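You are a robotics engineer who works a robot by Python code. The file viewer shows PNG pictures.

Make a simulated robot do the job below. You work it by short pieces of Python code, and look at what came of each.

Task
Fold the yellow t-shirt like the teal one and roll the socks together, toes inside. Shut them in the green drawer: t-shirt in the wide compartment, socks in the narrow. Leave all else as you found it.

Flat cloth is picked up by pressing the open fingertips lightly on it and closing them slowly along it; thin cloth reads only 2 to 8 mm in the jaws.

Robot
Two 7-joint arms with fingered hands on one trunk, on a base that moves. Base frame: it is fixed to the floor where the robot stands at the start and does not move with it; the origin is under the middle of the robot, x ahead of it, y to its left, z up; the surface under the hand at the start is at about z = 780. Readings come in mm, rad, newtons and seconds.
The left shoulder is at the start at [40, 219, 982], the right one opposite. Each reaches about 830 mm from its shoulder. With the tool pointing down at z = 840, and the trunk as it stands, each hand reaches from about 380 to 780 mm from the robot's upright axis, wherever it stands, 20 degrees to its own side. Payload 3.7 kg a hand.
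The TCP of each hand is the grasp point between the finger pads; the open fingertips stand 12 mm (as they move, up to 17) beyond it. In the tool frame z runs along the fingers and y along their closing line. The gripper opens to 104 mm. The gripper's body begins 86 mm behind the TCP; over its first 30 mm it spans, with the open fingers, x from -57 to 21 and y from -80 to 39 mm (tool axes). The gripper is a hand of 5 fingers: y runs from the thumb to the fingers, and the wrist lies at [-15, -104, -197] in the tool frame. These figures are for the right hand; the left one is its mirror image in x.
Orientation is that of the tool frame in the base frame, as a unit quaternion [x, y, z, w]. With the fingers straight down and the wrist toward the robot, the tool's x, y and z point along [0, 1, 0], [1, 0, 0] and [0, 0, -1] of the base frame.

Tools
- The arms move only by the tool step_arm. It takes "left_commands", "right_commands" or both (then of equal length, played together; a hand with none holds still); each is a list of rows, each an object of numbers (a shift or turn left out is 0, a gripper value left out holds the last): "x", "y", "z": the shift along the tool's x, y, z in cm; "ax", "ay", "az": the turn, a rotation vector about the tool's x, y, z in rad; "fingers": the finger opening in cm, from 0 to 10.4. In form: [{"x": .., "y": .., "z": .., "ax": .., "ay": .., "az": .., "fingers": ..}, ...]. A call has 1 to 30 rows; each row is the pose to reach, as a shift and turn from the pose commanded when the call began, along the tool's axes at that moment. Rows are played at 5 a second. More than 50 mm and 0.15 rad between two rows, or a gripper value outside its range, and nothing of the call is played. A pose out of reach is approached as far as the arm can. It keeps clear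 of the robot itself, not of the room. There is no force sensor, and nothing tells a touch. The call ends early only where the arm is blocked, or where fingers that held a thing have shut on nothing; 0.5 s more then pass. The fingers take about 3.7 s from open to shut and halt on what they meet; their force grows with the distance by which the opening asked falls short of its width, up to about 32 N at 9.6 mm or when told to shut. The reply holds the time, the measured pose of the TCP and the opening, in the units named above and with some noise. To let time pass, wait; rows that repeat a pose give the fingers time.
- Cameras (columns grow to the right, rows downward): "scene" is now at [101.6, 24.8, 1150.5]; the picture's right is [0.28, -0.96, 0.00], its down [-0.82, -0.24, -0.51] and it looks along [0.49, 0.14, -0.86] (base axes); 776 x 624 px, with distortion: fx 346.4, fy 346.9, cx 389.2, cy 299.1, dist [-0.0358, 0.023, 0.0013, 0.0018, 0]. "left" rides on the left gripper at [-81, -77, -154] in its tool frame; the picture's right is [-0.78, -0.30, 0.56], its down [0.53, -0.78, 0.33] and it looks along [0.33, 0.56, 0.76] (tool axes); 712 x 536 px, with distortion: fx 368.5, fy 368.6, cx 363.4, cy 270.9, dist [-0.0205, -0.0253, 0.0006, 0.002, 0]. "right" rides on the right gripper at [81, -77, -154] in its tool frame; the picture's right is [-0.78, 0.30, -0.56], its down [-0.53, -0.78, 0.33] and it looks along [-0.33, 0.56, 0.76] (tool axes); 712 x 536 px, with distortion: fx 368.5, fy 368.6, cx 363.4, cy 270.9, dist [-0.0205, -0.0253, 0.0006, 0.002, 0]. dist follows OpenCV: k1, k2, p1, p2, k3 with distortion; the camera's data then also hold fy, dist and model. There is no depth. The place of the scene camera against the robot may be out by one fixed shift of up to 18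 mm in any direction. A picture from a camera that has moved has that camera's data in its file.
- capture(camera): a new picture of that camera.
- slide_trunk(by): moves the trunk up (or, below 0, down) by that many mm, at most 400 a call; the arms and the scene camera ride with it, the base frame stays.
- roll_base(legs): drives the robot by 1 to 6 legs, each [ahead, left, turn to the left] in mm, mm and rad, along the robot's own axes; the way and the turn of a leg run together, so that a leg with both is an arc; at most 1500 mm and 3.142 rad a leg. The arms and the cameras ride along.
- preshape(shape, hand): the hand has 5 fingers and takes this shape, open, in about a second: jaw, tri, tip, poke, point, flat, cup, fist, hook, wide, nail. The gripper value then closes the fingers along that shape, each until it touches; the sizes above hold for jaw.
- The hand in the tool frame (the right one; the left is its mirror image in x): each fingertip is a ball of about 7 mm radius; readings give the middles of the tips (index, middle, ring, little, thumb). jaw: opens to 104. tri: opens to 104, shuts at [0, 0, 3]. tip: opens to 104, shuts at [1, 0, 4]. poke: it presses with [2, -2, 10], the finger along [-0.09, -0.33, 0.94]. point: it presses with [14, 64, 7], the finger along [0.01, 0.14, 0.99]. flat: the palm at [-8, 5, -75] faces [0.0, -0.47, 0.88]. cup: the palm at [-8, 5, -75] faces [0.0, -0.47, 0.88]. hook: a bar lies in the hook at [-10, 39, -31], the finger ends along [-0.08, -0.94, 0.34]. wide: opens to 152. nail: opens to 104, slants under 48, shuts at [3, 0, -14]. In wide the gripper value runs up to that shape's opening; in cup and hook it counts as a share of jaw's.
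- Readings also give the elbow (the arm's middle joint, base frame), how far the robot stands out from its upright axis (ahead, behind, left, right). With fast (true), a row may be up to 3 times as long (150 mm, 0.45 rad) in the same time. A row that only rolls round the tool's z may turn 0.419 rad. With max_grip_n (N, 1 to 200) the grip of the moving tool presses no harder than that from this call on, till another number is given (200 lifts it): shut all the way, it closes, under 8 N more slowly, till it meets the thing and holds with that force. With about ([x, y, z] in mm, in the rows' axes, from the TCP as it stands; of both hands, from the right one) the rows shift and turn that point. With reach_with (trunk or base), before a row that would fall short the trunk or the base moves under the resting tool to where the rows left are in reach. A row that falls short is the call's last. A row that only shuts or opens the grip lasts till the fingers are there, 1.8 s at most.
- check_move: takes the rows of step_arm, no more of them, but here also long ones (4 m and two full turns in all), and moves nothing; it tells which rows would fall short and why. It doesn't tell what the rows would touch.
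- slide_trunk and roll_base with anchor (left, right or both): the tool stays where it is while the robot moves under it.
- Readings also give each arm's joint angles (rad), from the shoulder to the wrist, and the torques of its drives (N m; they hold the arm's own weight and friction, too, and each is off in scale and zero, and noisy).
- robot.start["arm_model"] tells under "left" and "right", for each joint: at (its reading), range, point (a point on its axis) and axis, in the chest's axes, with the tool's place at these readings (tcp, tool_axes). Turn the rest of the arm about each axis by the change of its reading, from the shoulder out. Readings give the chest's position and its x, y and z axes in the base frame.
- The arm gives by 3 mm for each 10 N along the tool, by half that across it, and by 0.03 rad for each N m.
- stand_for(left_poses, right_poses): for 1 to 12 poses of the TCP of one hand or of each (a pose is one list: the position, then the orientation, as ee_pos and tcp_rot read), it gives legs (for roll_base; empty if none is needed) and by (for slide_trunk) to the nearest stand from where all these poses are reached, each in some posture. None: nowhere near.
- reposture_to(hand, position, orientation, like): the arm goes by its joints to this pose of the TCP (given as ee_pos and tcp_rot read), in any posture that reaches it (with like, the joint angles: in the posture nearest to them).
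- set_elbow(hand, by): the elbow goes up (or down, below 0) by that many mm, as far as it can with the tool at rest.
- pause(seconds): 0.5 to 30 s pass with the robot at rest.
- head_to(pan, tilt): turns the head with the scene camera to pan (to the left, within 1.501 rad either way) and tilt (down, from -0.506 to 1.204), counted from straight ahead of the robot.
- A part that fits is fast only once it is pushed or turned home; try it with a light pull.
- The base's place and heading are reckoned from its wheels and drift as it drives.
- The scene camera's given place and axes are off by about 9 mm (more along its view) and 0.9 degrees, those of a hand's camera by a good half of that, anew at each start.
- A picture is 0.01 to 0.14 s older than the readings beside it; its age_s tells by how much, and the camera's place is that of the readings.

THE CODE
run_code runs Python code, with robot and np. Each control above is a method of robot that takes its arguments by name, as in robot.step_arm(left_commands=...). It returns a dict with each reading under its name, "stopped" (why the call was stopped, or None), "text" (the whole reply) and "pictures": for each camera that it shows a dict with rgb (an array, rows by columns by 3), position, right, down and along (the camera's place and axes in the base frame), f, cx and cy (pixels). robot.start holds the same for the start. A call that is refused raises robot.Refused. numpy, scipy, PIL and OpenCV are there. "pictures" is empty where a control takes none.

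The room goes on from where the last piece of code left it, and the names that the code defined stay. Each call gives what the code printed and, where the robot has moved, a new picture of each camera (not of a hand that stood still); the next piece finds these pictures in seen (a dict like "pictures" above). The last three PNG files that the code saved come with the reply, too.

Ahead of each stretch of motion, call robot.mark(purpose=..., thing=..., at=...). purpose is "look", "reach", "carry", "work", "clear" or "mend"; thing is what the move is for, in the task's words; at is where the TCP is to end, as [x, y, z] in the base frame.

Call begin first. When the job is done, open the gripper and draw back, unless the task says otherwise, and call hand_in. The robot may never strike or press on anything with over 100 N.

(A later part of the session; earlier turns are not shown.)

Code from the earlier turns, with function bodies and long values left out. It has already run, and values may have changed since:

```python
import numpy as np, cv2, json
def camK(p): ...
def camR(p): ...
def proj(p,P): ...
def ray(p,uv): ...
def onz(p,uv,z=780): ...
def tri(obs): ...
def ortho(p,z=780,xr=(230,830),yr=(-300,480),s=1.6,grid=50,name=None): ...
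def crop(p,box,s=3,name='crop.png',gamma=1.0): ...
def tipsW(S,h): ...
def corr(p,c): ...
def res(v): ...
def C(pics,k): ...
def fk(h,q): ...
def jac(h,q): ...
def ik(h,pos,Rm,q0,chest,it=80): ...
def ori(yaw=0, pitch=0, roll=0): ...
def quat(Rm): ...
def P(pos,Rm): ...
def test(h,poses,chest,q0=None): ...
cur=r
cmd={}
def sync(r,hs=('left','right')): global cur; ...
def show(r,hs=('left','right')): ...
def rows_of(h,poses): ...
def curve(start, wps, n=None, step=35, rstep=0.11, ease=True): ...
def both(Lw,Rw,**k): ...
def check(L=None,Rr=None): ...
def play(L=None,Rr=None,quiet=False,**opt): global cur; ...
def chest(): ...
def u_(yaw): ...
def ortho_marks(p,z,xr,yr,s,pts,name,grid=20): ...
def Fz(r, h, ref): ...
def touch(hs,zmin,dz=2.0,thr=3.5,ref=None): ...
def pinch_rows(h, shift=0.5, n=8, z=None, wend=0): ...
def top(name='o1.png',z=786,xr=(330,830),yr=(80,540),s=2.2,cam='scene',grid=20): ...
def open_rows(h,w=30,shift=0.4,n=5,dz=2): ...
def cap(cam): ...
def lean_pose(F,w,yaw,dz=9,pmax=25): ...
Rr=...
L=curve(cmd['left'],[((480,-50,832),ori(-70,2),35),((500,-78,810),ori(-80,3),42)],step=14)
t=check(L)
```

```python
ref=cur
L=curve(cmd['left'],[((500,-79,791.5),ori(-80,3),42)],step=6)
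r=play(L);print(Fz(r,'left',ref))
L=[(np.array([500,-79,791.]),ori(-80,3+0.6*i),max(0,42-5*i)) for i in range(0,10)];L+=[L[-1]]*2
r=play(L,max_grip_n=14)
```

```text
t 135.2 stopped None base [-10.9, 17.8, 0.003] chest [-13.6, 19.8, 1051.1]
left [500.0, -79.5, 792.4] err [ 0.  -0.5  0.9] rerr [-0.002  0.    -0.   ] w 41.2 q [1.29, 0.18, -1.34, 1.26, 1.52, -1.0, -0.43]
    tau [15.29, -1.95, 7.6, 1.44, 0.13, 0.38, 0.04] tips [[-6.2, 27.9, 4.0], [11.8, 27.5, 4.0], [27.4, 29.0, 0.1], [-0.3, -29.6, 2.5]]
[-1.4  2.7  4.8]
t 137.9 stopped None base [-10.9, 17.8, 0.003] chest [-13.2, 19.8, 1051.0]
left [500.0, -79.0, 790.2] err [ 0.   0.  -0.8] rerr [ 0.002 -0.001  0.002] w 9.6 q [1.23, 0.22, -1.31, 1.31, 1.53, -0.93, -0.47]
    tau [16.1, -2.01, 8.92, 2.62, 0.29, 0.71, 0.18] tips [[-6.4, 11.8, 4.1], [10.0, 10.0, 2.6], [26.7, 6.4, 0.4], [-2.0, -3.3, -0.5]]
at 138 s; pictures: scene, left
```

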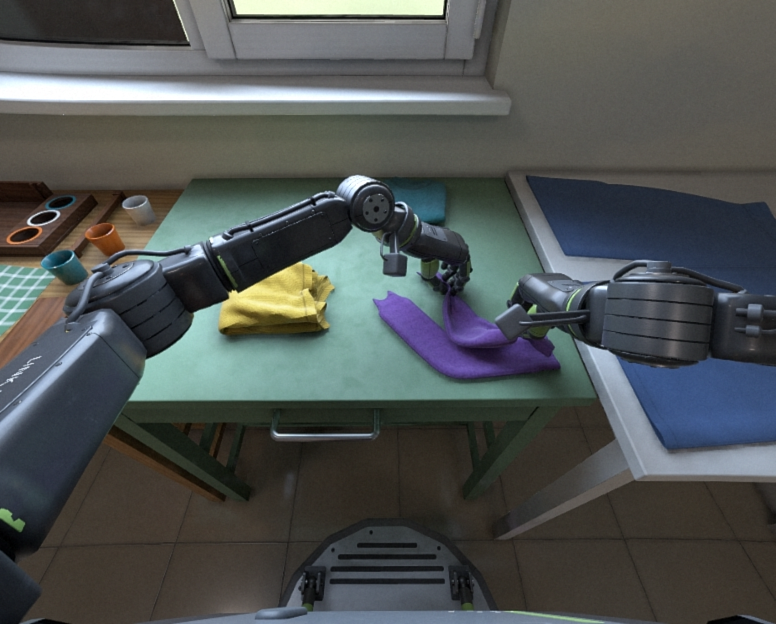

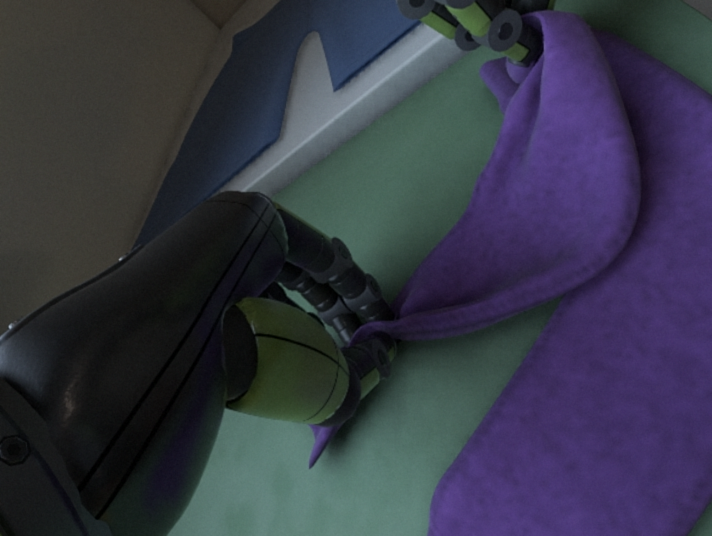

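```python
robot.mark(purpose='carry',thing='far sock onto near sock',at=[440,-5,800])
L,Rr=both([((494,-72,825),ori(-76,6),0),((465,-35,848),ori(-62,4),0),((438,-5,838),ori(-51,3),0)],[((376,-162,842),ori(4,5),0),((375,-162,838),ori(4,5),0)],step=16)
t=check(L,Rr)
if t.startswith('every'):
    r=play(L,Rr);top('o2.png',z=787,xr=(290,600),yr=(-280,100),s=2.4)
```

```text
every row is in reach
left fingertips at the last pose, as now bent (base frame): [[440.0, -19.0, 834.0], [452.0, -7.0, 835.0], [463.0, 6.0, 837.0], [476.0, 15.0, 849.0], [435.0, -4.0, 837.0]]
right fingertips at the last pose, as now bent (base frame): [[385.0, -153.0, 835.0], [386.0, -174.0, 834.0], [380.0, -190.0, 839.0], [382.0, -204.0, 851.0], [378.0, -162.0, 841.0]]
t 140.4 stopped None base [-10.9, 17.8, 0.003] chest [-13.7, 20.3, 1050.9]
left [438.2, -5.2, 837.3] err [ 0.2 -0.2 -0.7] rerr [-0.005 -0.005  0.001] w 6.4 q [1.36, 0.5, -1.4, 1.93, 1.06, -1.09, 0.57]
    tau [14.61, -0.54, 10.08, 0.71, -0.28, 0.73, 0.09] tips [[-5.8, 11.9, 4.3], [11.5, 9.3, 3.7], [27.5, 5.3, -0.5], [-1.1, -4.4, 0.2]]
right [374.9, -162.2, 837.9] err [-0.1 -0.2 -0.1] rerr [ 0.004  0.004 -0.002] w 1.6 q [1.52, 1.1, -1.63, 2.5, 0.75, -1.38, 1.43]
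    tau [7.67, -0.95, 5.16, 0.27, -0.77, 0.13, 0.03] tips [[9.3, 10.5, 3.8], [-12.7, 9.8, 4.6], [-27.6, 3.3, 0.3], [-0.6, 3.4, -2.3]]
at 140 s; pictures: scene, left, o2.png
```

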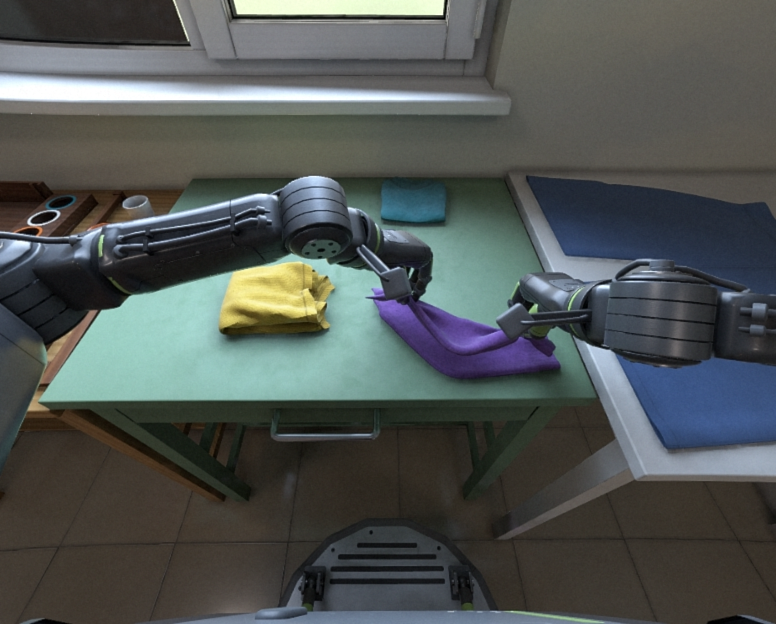

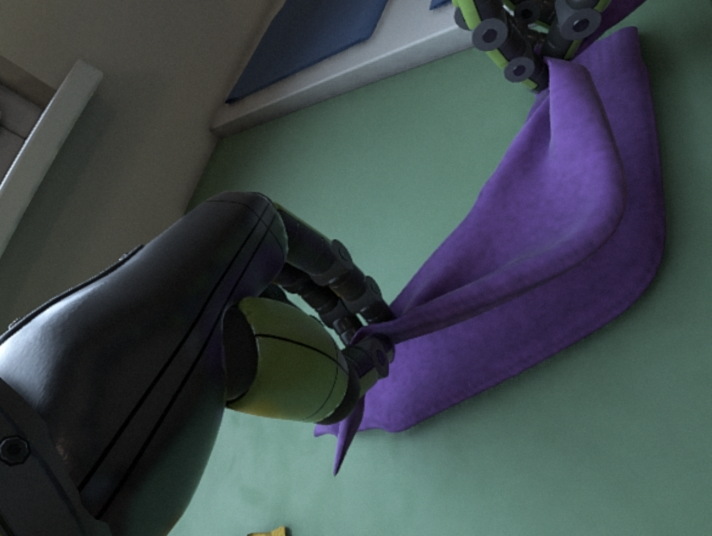

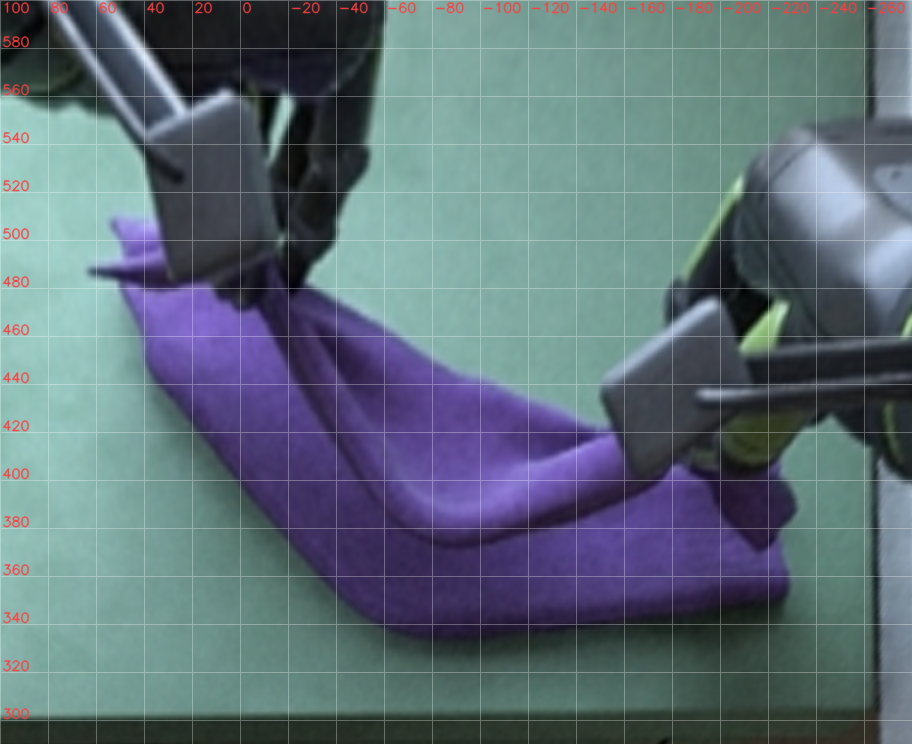

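```python
L,Rr=both([((440,-4,799),ori(-51,3),0)],[((377,-163,799),ori(4,3),0)],step=9)
a=[(L[-1][0],L[-1][1],w) for w in (10,18,26,34,42,50,58,66,66)]
b=[(Rr[-1][0],Rr[-1][1],w) for w in (10,18,26,34,42,50,58,66,66)]
r=play(L,Rr,quiet=True)
robot.mark(purpose='clear',thing='far sock',at=[377,-163,850])
a+=curve(a[-1],[((440,-2,820),ori(-51,3),66),((455,60,865),ori(-60,3),60)],n=7)
b+=curve(b[-1],[((378,-163,820),ori(4,3),66),((420,-160,865),ori(20,0),60)],n=7)
r=play(a,b);top('o2.png',z=788,xr=(290,600),yr=(-280,100),s=2.8);
```

```text
t 148.1 stopped None base [-10.9, 17.8, 0.003] chest [-13.3, 20.5, 1050.3]
left [455.3, 60.6, 863.8] err [ 0.3  0.6 -1.2] rerr [-0.003 -0.001  0.001] w 60.0 q [1.4, 0.69, -1.33, 1.88, 1.38, -1.03, 0.14]
    tau [13.9, -0.11, 10.04, 0.27, -0.17, 0.78, 0.23] tips [[-6.0, 37.9, 4.1], [11.1, 37.0, 4.1], [27.2, 38.1, 0.2], [-0.2, -37.8, 3.4]]
right [420.4, -160.0, 866.0] err [0.4 0.  1. ] rerr [ 0.    -0.     0.002] w 60.4 q [1.63, 1.09, -1.58, 2.25, 1.12, -1.15, 0.91]
    tau [9.24, -0.82, 6.1, 0.3, -0.55, 0.71, 0.03] tips [[5.5, 36.5, 4.0], [-11.3, 37.5, 5.1], [-27.9, 38.7, 0.2], [-0.1, -38.2, 2.8]]
at 148 s; pictures: scene, right, left, o2.png
```

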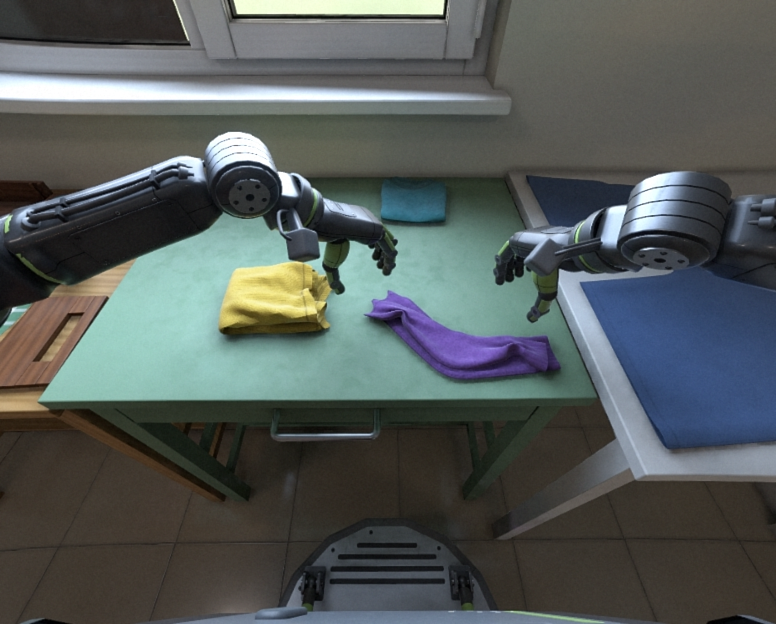

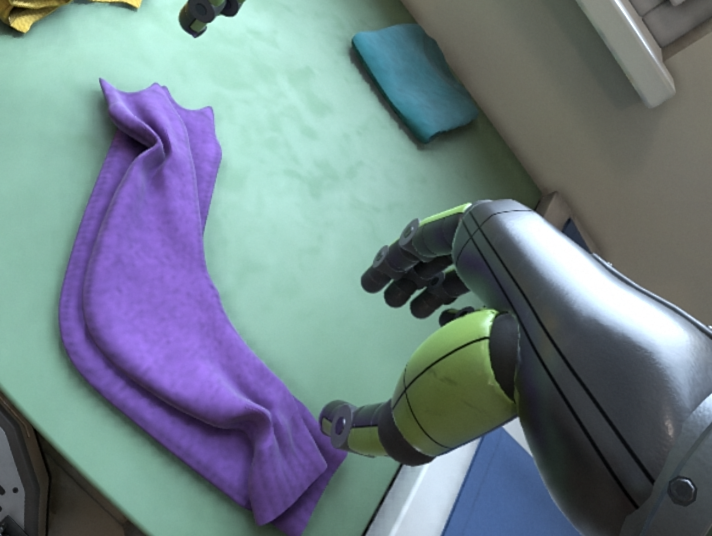

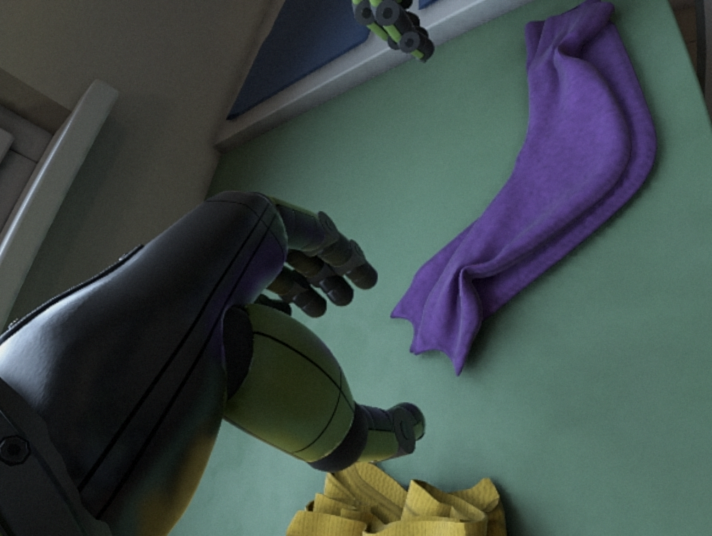

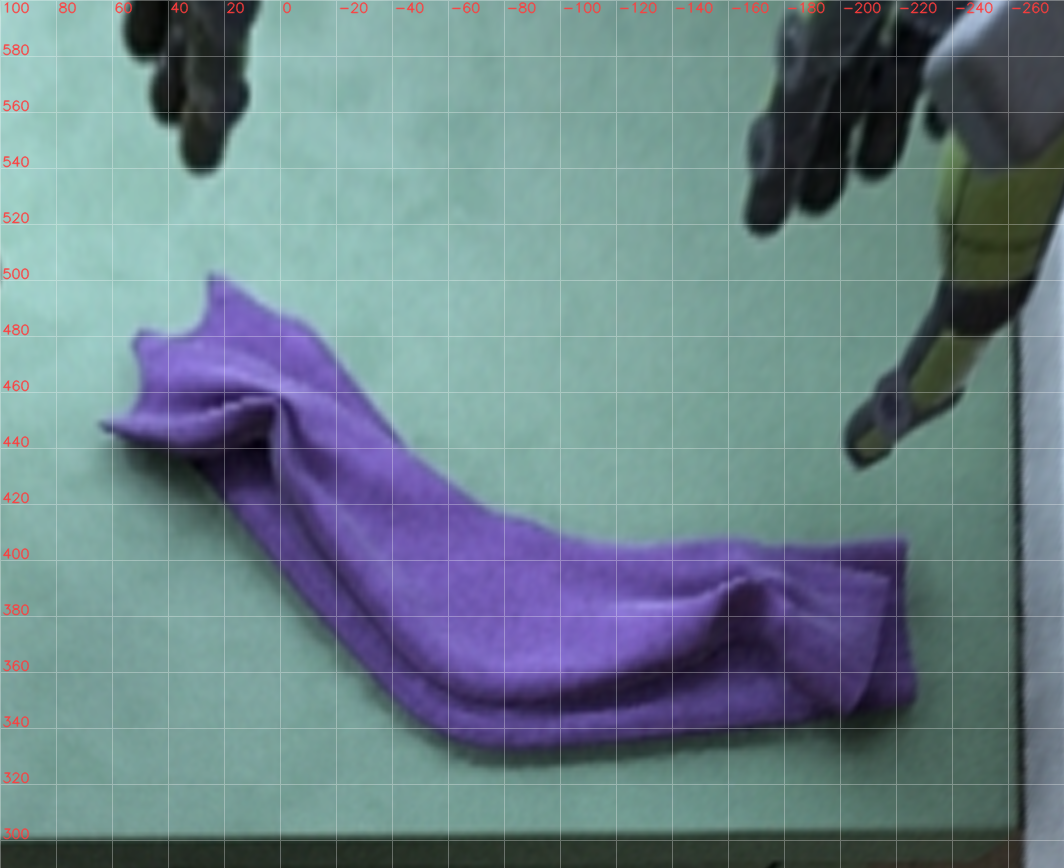

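```python
robot.mark(purpose='reach',thing='socks, toes',at=[455,16,794])
L,Rr=both([((465,160,890),ori(-55,3),50),((480,270,895),ori(-45,3),40)],[((440,-60,858),ori(35,0),50),((455,16,822),ori(46,0),42)],step=24)
t=check(L,Rr)
if t.startswith('every'):
    r=play(L,Rr);ortho_marks(cap('right'),787,(380,540),(-60,100),4.5,tipsW(r,'right'), 'o1.png')
```

```text
every row is in reach
left fingertips at the last pose, as now bent (base frame): [[503.0, 239.0, 892.0], [514.0, 252.0, 892.0], [526.0, 262.0, 896.0], [537.0, 272.0, 908.0], [453.0, 297.0, 888.0]]
right fingertips at the last pose, as now bent (base frame): [[477.0, 46.0, 818.0], [489.0, 34.0, 818.0], [502.0, 23.0, 822.0], [509.0, 12.0, 832.0], [429.0, -12.0, 819.0]]
t 151.4 stopped None base [-10.9, 17.8, 0.003] chest [-13.1, 22.5, 1051.5]
left [479.7, 269.4, 893.0] err [-0.3 -0.6 -2. ] rerr [ 0.     0.    -0.001] w 40.8 q [1.4, 1.15, -1.24, 1.84, 1.63, -1.06, -0.13]
    tau [11.67, 0.99, 10.07, 0.21, 0.03, 0.88, 0.18] tips [[-6.0, 26.7, 4.0], [10.7, 26.7, 3.6], [27.2, 27.7, 0.4], [-0.2, -27.3, 2.5]]
right [454.6, 15.2, 822.4] err [-0.4 -0.8  0.4] rerr [ 0.001  0.002 -0.001] w 42.4 q [1.54, 0.57, -1.64, 1.9, 1.14, -0.96, 0.67]
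    tau [13.72, -0.69, 7.51, 0.76, -0.25, 0.68, -0.04] tips [[5.9, 27.0, 3.6], [-10.0, 28.2, 4.1], [-28.3, 28.4, -0.1], [0.1, -28.2, 3.1]]
at 151 s; pictures: scene, right, left, o1.png
```

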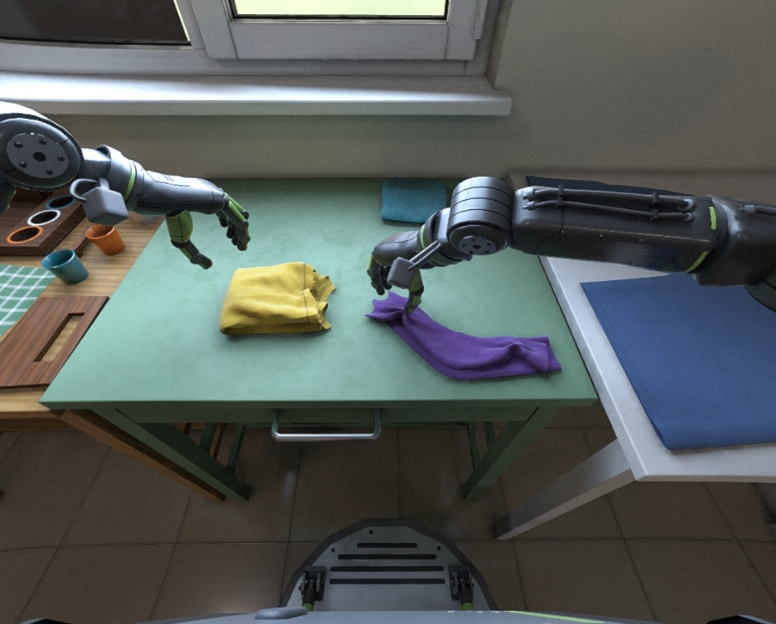

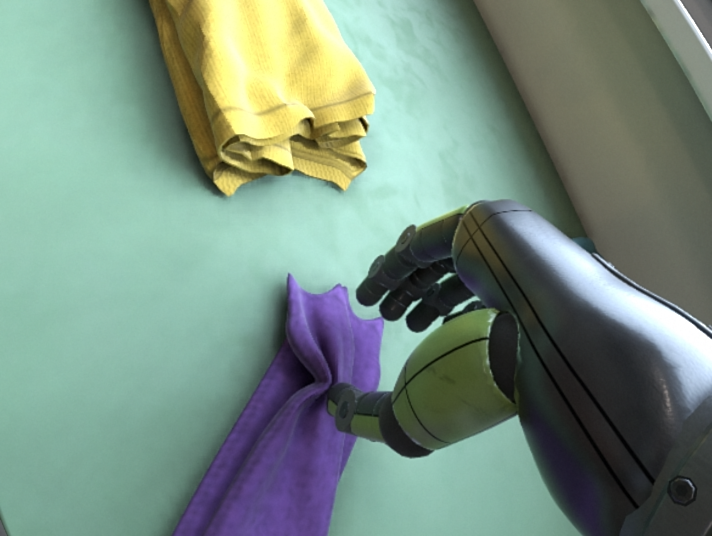

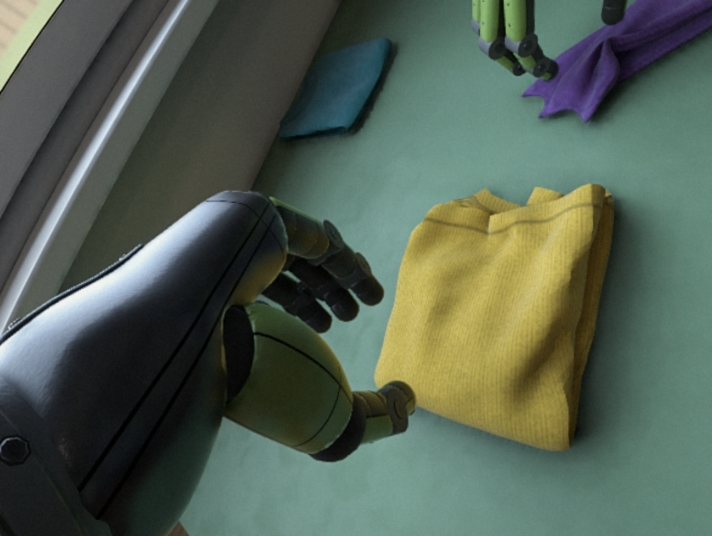

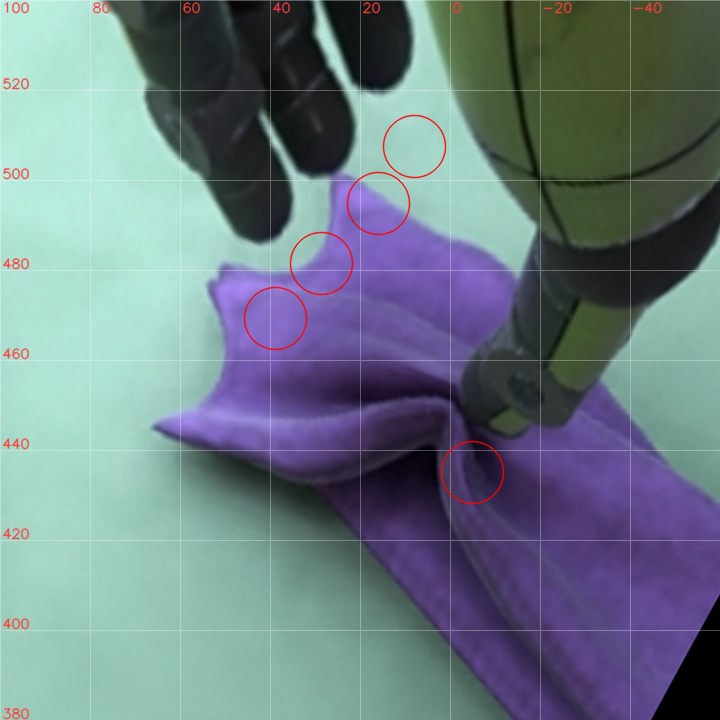

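```python
ref=cur
o=ori(47,0,4)
Rr=curve(cmd['right'],[((452,14,792.5),o,42)],step=7)
r=play(None,Rr);print(Fz(r,'right',ref),tipsW(r,'right'))
robot.mark(purpose='work',thing='socks: roll from the toes',at=[430,-10,812])
r=play(None,pinch_rows('right',-0.4,n=9,z=792),max_grip_n=14)
```

```text
t 152.9 stopped None base [-10.9, 17.8, 0.003] chest [-13.5, 22.5, 1051.5]
right [453.0, 13.3, 794.9] err [ 1.  -0.7  2.4] rerr [-0.005 -0.003  0.001] w 42.4 q [1.47, 0.59, -1.64, 1.86, 1.16, -0.88, 0.61]
    tau [11.1, -0.26, 5.72, 0.46, -0.17, 0.48, -0.11] tips [[5.9, 27.0, 3.6], [-10.0, 28.2, 4.1], [-28.3, 28.4, -0.1], [0.1, -28.2, 3.1]]
[-0.4 -0.1  5.4] [[466.92   37.225 791.644]
 [479.325  27.309 790.127]
 [493.026  14.83  793.15 ]
 [506.378   6.518 804.182]
 [433.561  -7.138 791.855]]
t 155.7 stopped None base [-10.9, 17.8, 0.003] chest [-13.3, 22.5, 1051.5]
right [443.1, 2.7, 794.2] err [ 1.2 -0.5  2.2] rerr [-0.003 -0.002  0.001] w 13.6 q [1.46, 0.63, -1.64, 1.92, 1.14, -0.88, 0.62]
    tau [11.61, -0.65, 5.28, 1.03, -0.03, 0.24, -0.03] tips [[6.3, 12.3, 2.9], [-11.2, 11.5, 1.9], [-27.9, 9.4, 0.6], [1.3, -5.9, -0.2]]
at 156 s; pictures: scene, right
```

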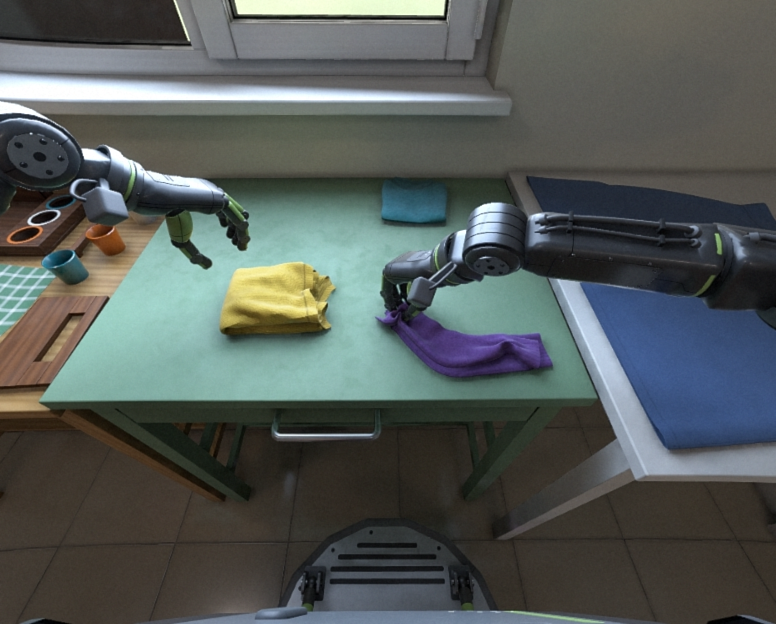

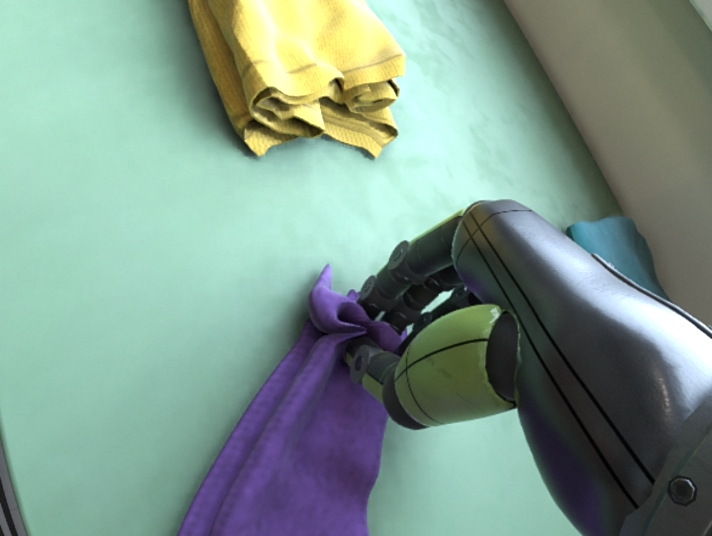

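```python
p0=cmd['right'][0].copy();d=-u_(47)
def at(s,z): return (p0[0]+d[0]*s,p0[1]+d[1]*s,z)
Rr=curve(cmd['right'],[(at(2,815),ori(47,12,3),0),(at(14,824),ori(47,34,1),0),(at(30,814),ori(47,52,0),0)],step=12,rstep=0.1)
t=check(None,Rr)
if t.startswith('every'):
    r=play(None,Rr);crop(cap('scene'),(340,260,520,390),6,'c1.png',0.7);crop(cap('left'),(440,0,712,200),4,'c2.png',0.6)
```

```text
every row is in reach
right fingertips at the last pose, as now bent (base frame): [[424.0, -8.0, 823.0], [436.0, -20.0, 823.0], [446.0, -34.0, 821.0], [450.0, -50.0, 830.0], [418.0, -21.0, 810.0]]
t 158.5 stopped None base [-10.9, 17.8, 0.003] chest [-14.1, 21.9, 1051.5]
right [421.7, -20.2, 814.3] err [ 0.3 -1.4  0.3] rerr [-0.001  0.001 -0.003] w 6.4 q [0.34, 0.87, -0.88, 2.16, -0.39, -0.2, 1.19]
    tau [7.0, 3.13, 5.36, 4.97, -0.24, 0.53, 0.03] tips [[5.7, 14.1, 4.2], [-11.2, 8.7, 2.7], [-27.9, 5.3, 0.1], [1.2, -4.3, 0.8]]
at 158 s; pictures: scene, right, c1.png, c2.png
```

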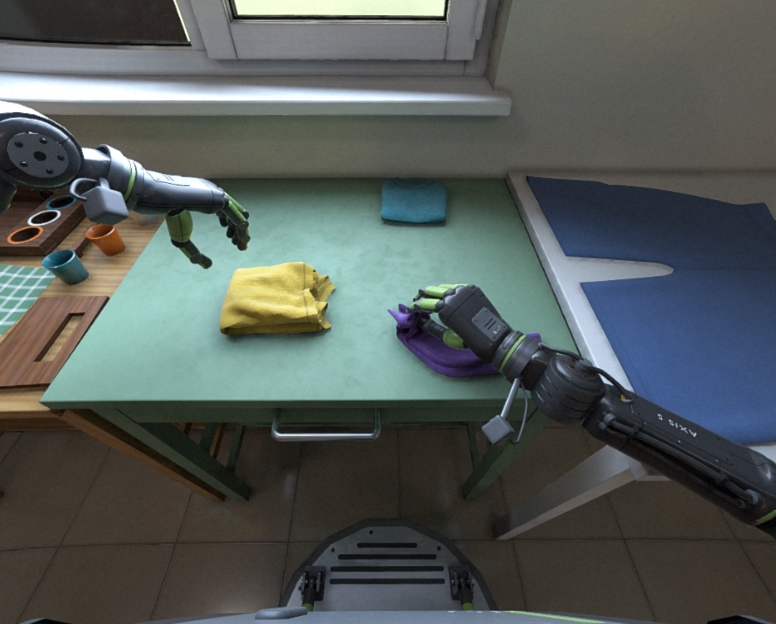

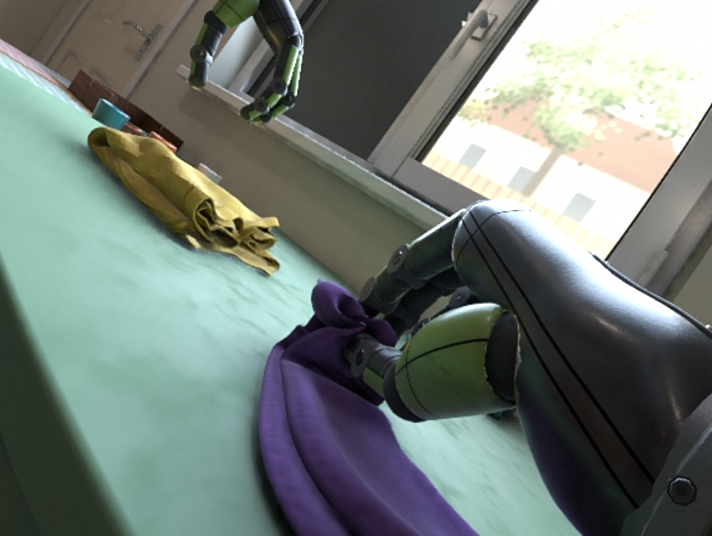

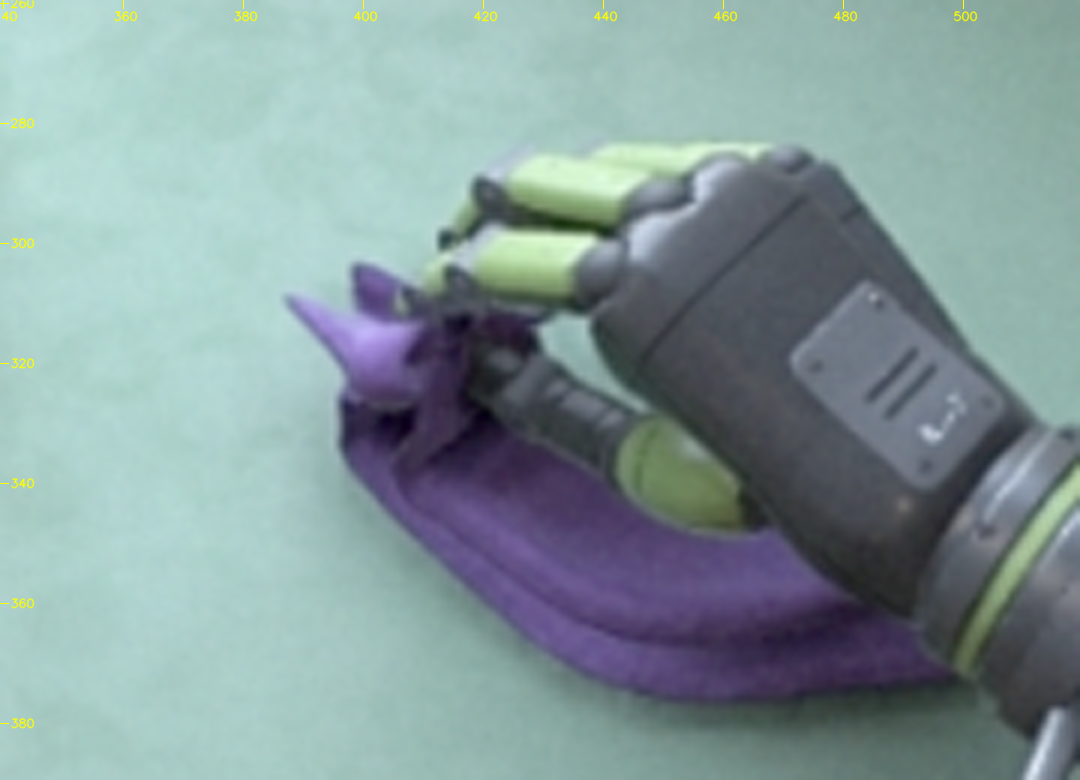

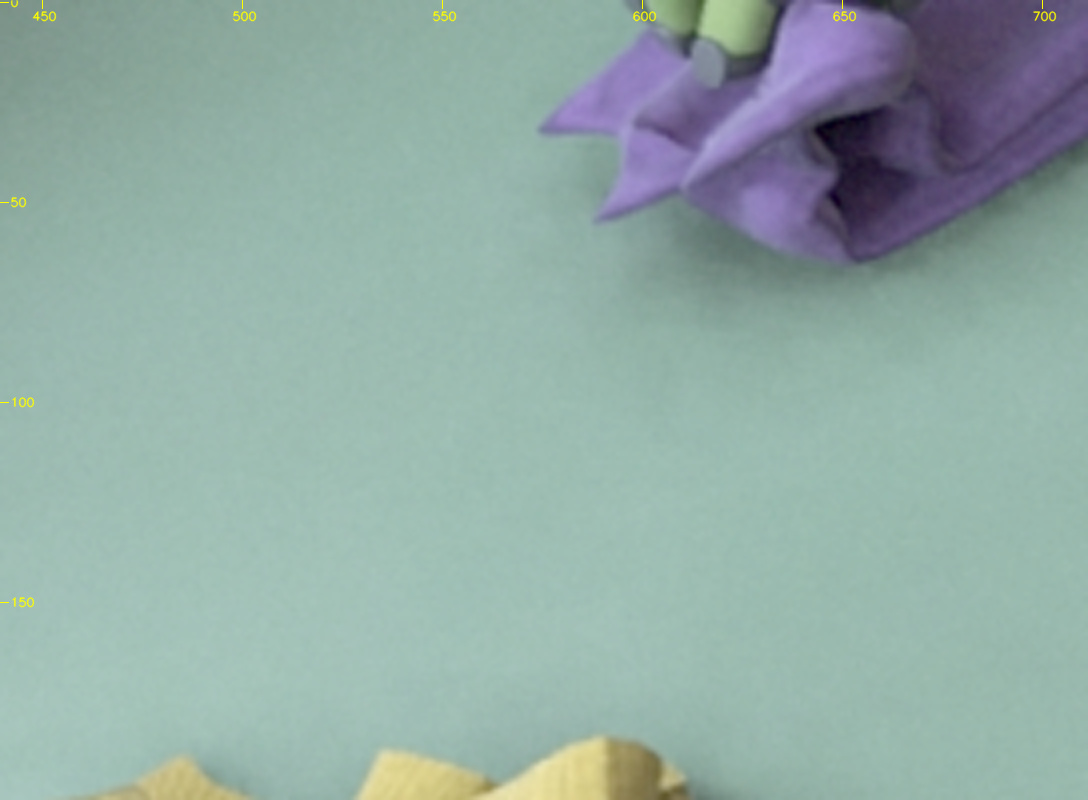

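```python
def fpose(F,w,yaw,pitch):   # hand pose from the place of the index/middle fingertips
    Rm=ori(yaw,pitch);return (np.array(F,float)-Rm@np.array([0,w/2+7,4.0]),Rm,w)
def tpose(T,w,yaw,pitch):   # hand pose from the place of the thumb tip
    Rm=ori(yaw,pitch);return (np.array(T,float)-Rm@np.array([0,-(w/2+7.5),2.8]),Rm,w)
Rr=curve(cmd['right'],[(at(34,804),ori(47,52,0),0)],n=3)
F0=Rr[-1][0]+ori(47,52)@np.array([0,11,4]);print(F0)
for i,(w,pt) in enumerate([(8,48),(14,41),(20,34),(26,27),(32,20),(36,14),(40,9),(42,5)]):
    Rr.append(fpose(F0+d*0.8*i+[0,0,-0.9*i],w,47,pt))
for q in Rr[3:]: print((q[0]+q[1]@np.array([0,-(q[2]/2+7.5),2.8])).round(0),end=' ')
e=Rr[-1]
Rr+=curve(e,[(e[0]+[0,0,18]-d*4,ori(47,-6),48),(e[0]+[0,0,32]-d*12,ori(47,-20),52)],n=5)
t=check(None,Rr)
if t.startswith('every'):
    r=play(None,Rr);crop(cap('scene'),(340,260,520,390),6,'c1.png',0.7);crop(cap('left'),(500,0,712,130),5,'c2.png',0.6)
```

```text
[425.487 -14.432 810.205]
[415. -26. 794.] [410. -31. 792.] [404. -37. 790.] [399. -43. 790.] [393. -49. 792.] [389. -53. 795.] [385. -57. 797.] [383. -60. 800.] every row is in reach
right fingertips at the last pose, as now bent (base frame): [[414.0, -18.0, 828.0], [424.0, -33.0, 832.0], [434.0, -47.0, 835.0], [449.0, -52.0, 847.0], [407.0, -33.0, 838.0]]
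t 162.1 stopped None base [-10.9, 17.8, 0.003] chest [-12.9, 22.7, 1050.5]
right [411.0, -30.5, 837.9] err [ 0.4 -0.1  0.5] rerr [-0.004  0.003  0.002] w 51.2 q [1.67, 0.54, -1.66, 1.86, 1.49, -1.25, 0.52]
    tau [13.08, -0.42, 7.15, 0.08, -0.16, 0.5, -0.05] tips [[5.9, 32.7, 4.7], [-10.9, 33.3, 3.9], [-27.9, 34.1, 0.4], [0.0, -34.0, 2.8]]
at 162 s; pictures: scene, right, c1.png, c2.png
```

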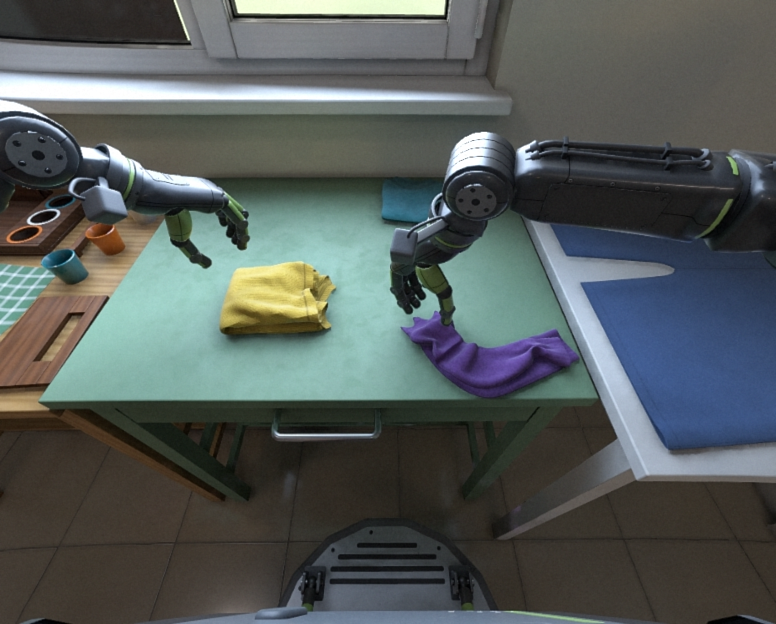

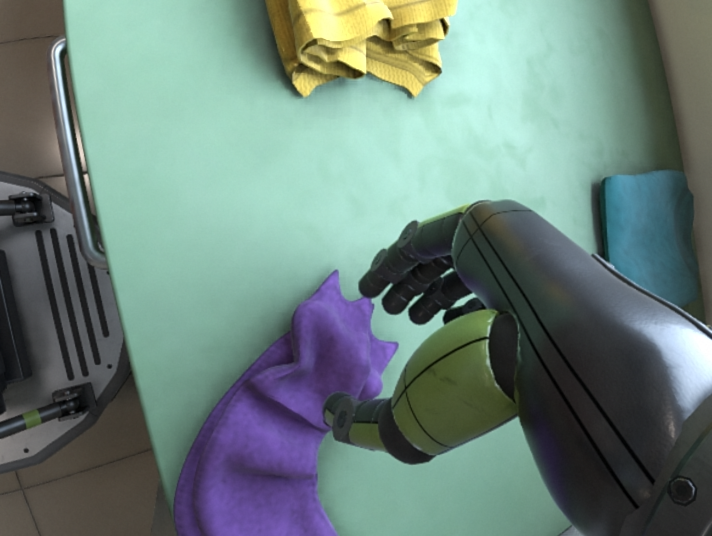

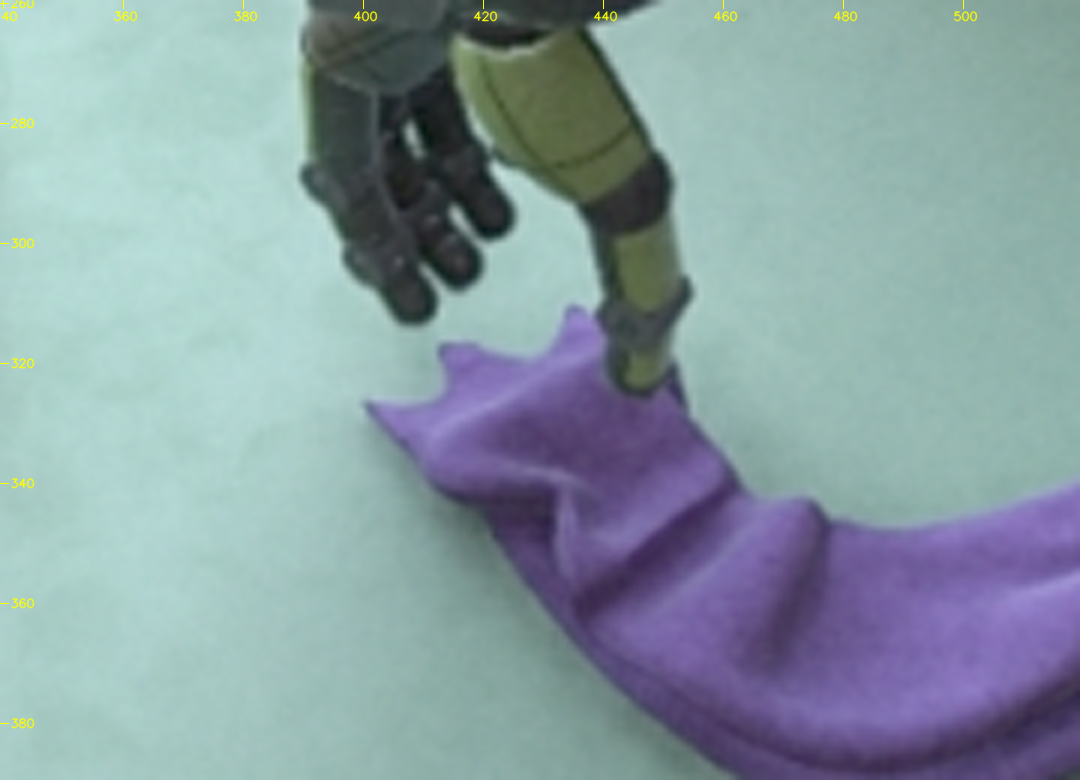

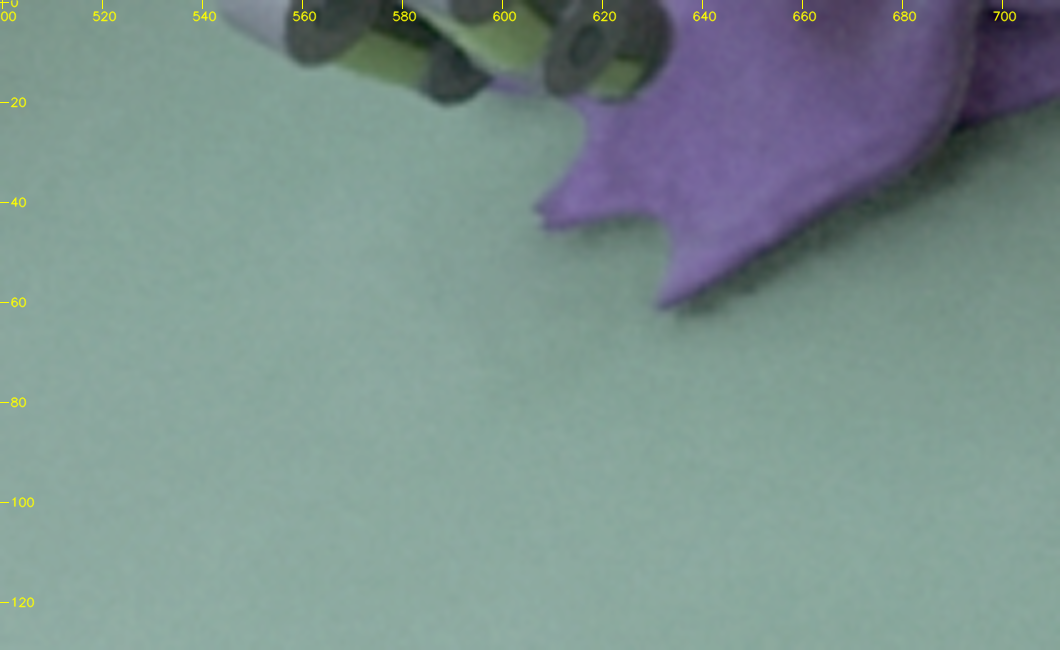

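```python
top('o2.png',z=788,xr=(270,520),yr=(-290,60),s=3.2);
ps_=cap('scene');pr_=cap('right');pl_=cap('left')
crop(pr_,(160,250,420,536),3.5,'c1.png',0.6)
for n,a,b,c in [('F tip',(337,270),(400.3,326.6),(631,61)),('mid tip',(372,299),(413,317),(607,43)),('N tip',(398,343),(435,310.7),None)]:
    print(n,tri([(pr_,a),(ps_,b)]), tri([(pr_,a),(ps_,b),(pl_,c)]) if c else '')
```

```text
F tip (array([422.4,   6.3, 790.1]), [0.4, 0.4]) (array([422.8,   6.3, 789.2]), [0.5, 0.5, 0.2])
mid tip (array([443. , -15.7, 789. ]), [1.5, 1.5]) (array([442.4, -15.7, 790.1]), [1.4, 1.5, 0.2])
N tip (array([458.1, -51.4, 786.1]), [0.3, 0.3])
at 162 s; pictures: o2.png, c1.png
```

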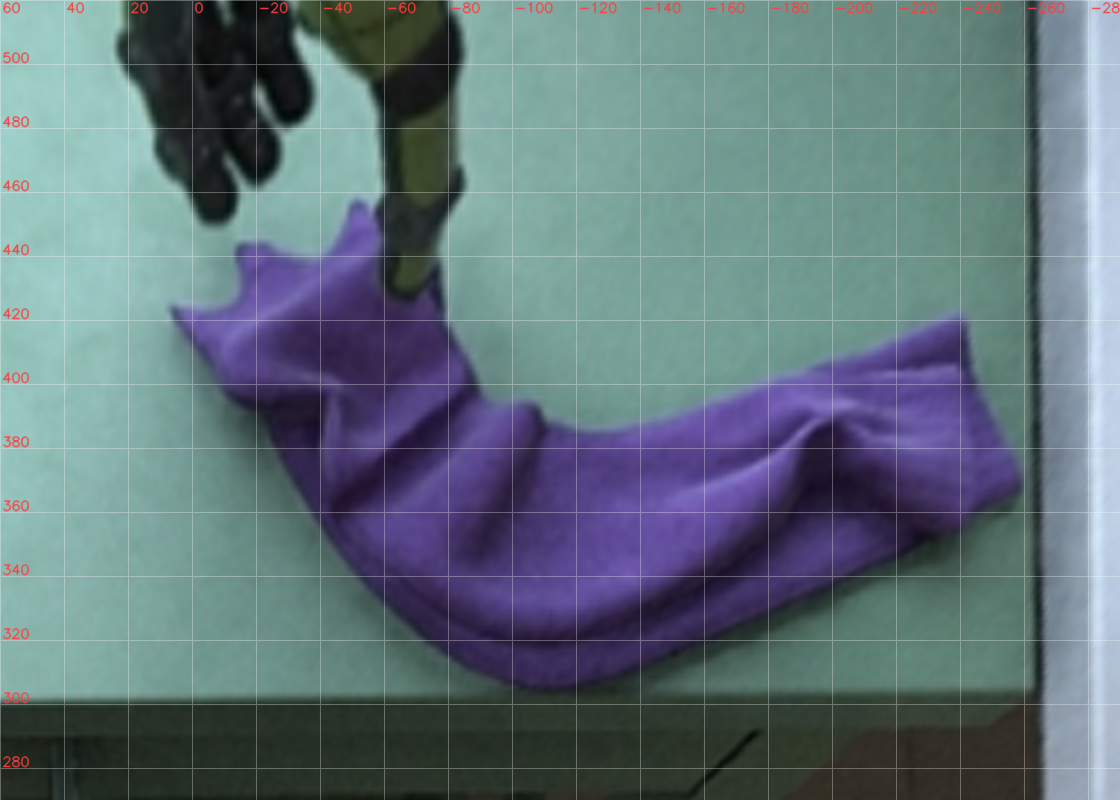

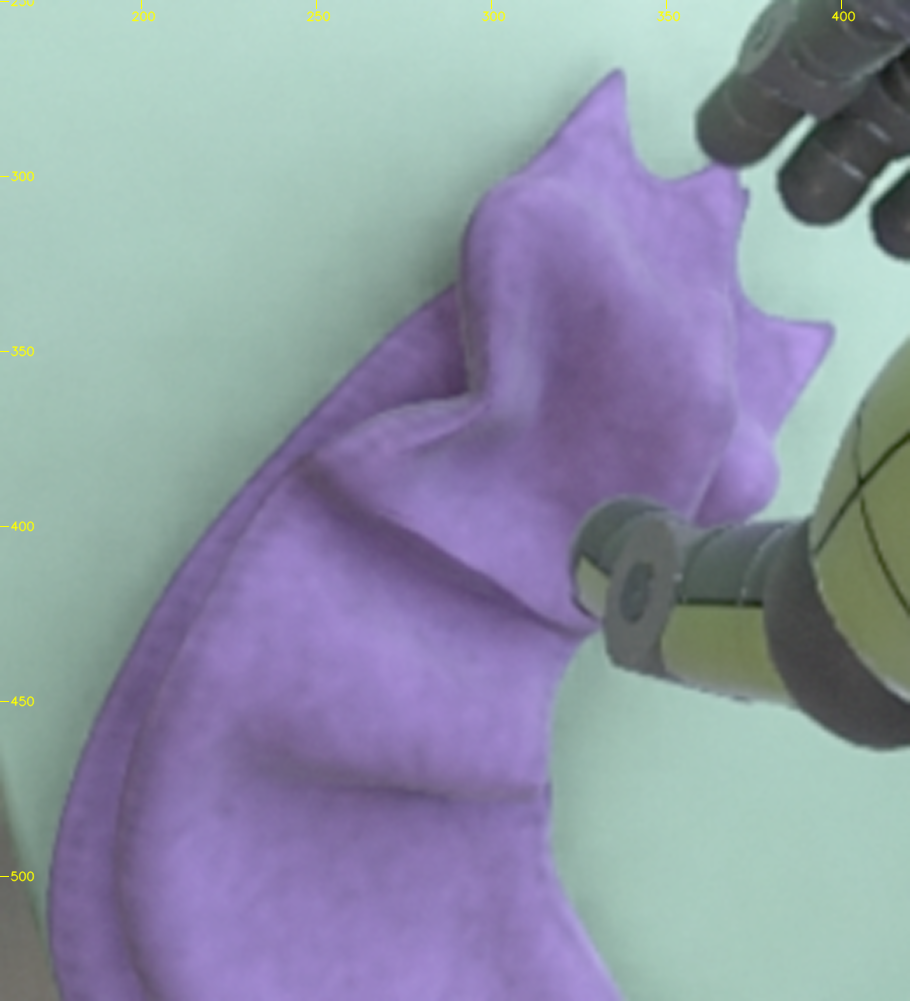

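```python
robot.mark(purpose='reach',thing='socks, under the toes',at=[425,-33,800])
yaw=38;d=-u_(yaw)
E=np.array([437,-24,0.])
e1=fpose(E-d*30+[0,0,812],34,yaw,-40);e2=fpose(E-d*20+[0,0,792],32,yaw,-50)
Rr=curve(cmd['right'],[e1,e2],step=14,rstep=0.1)
Rr2=curve(e2,[fpose(E+d*15+[0,0,789],32,yaw,-50)],n=4)
t=check(None,Rr+Rr2)
```

```text
every row is in reach
right fingertips at the last pose, as now bent (base frame): [[427.0, -25.0, 782.0], [437.0, -39.0, 782.0], [451.0, -50.0, 784.0], [468.0, -55.0, 791.0], [397.0, -56.0, 834.0]]
at 162 s; pictures: scene
```

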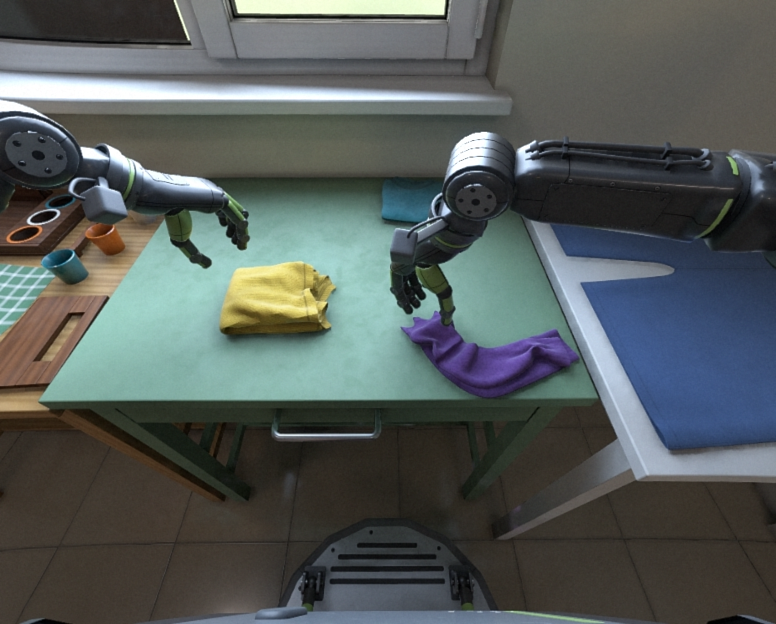

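```python
r=play(None,Rr);print(tipsW(r,'right'))
crop(cap('scene'),(340,260,520,390),6,'c1.png',0.7);crop(cap('left'),(500,0,712,130),5,'c2.png',0.6)
```

```text
t 164.0 stopped None base [-10.9, 17.8, 0.003] chest [-12.6, 22.9, 1050.5]
right [444.0, -19.2, 812.6] err [ 0.5 -0.3  0.4] rerr [-0.001 -0.002  0.002] w 32.8 q [1.6, 0.12, -1.73, 1.12, 1.74, -1.66, 0.34]
    tau [16.2, -0.49, 5.48, -0.01, 0.05, -0.02, 0.03] tips [[5.4, 23.3, 4.2], [-10.9, 23.5, 4.2], [-27.9, 23.8, 0.0], [-0.1, -23.2, 2.7]]
[[449.959  -7.711 792.053]
 [460.12  -20.458 791.929]
 [473.289 -31.728 794.433]
 [490.96  -37.682 800.319]
 [430.67  -29.745 828.621]]
at 164 s; pictures: scene, right, c1.png, c2.png
```

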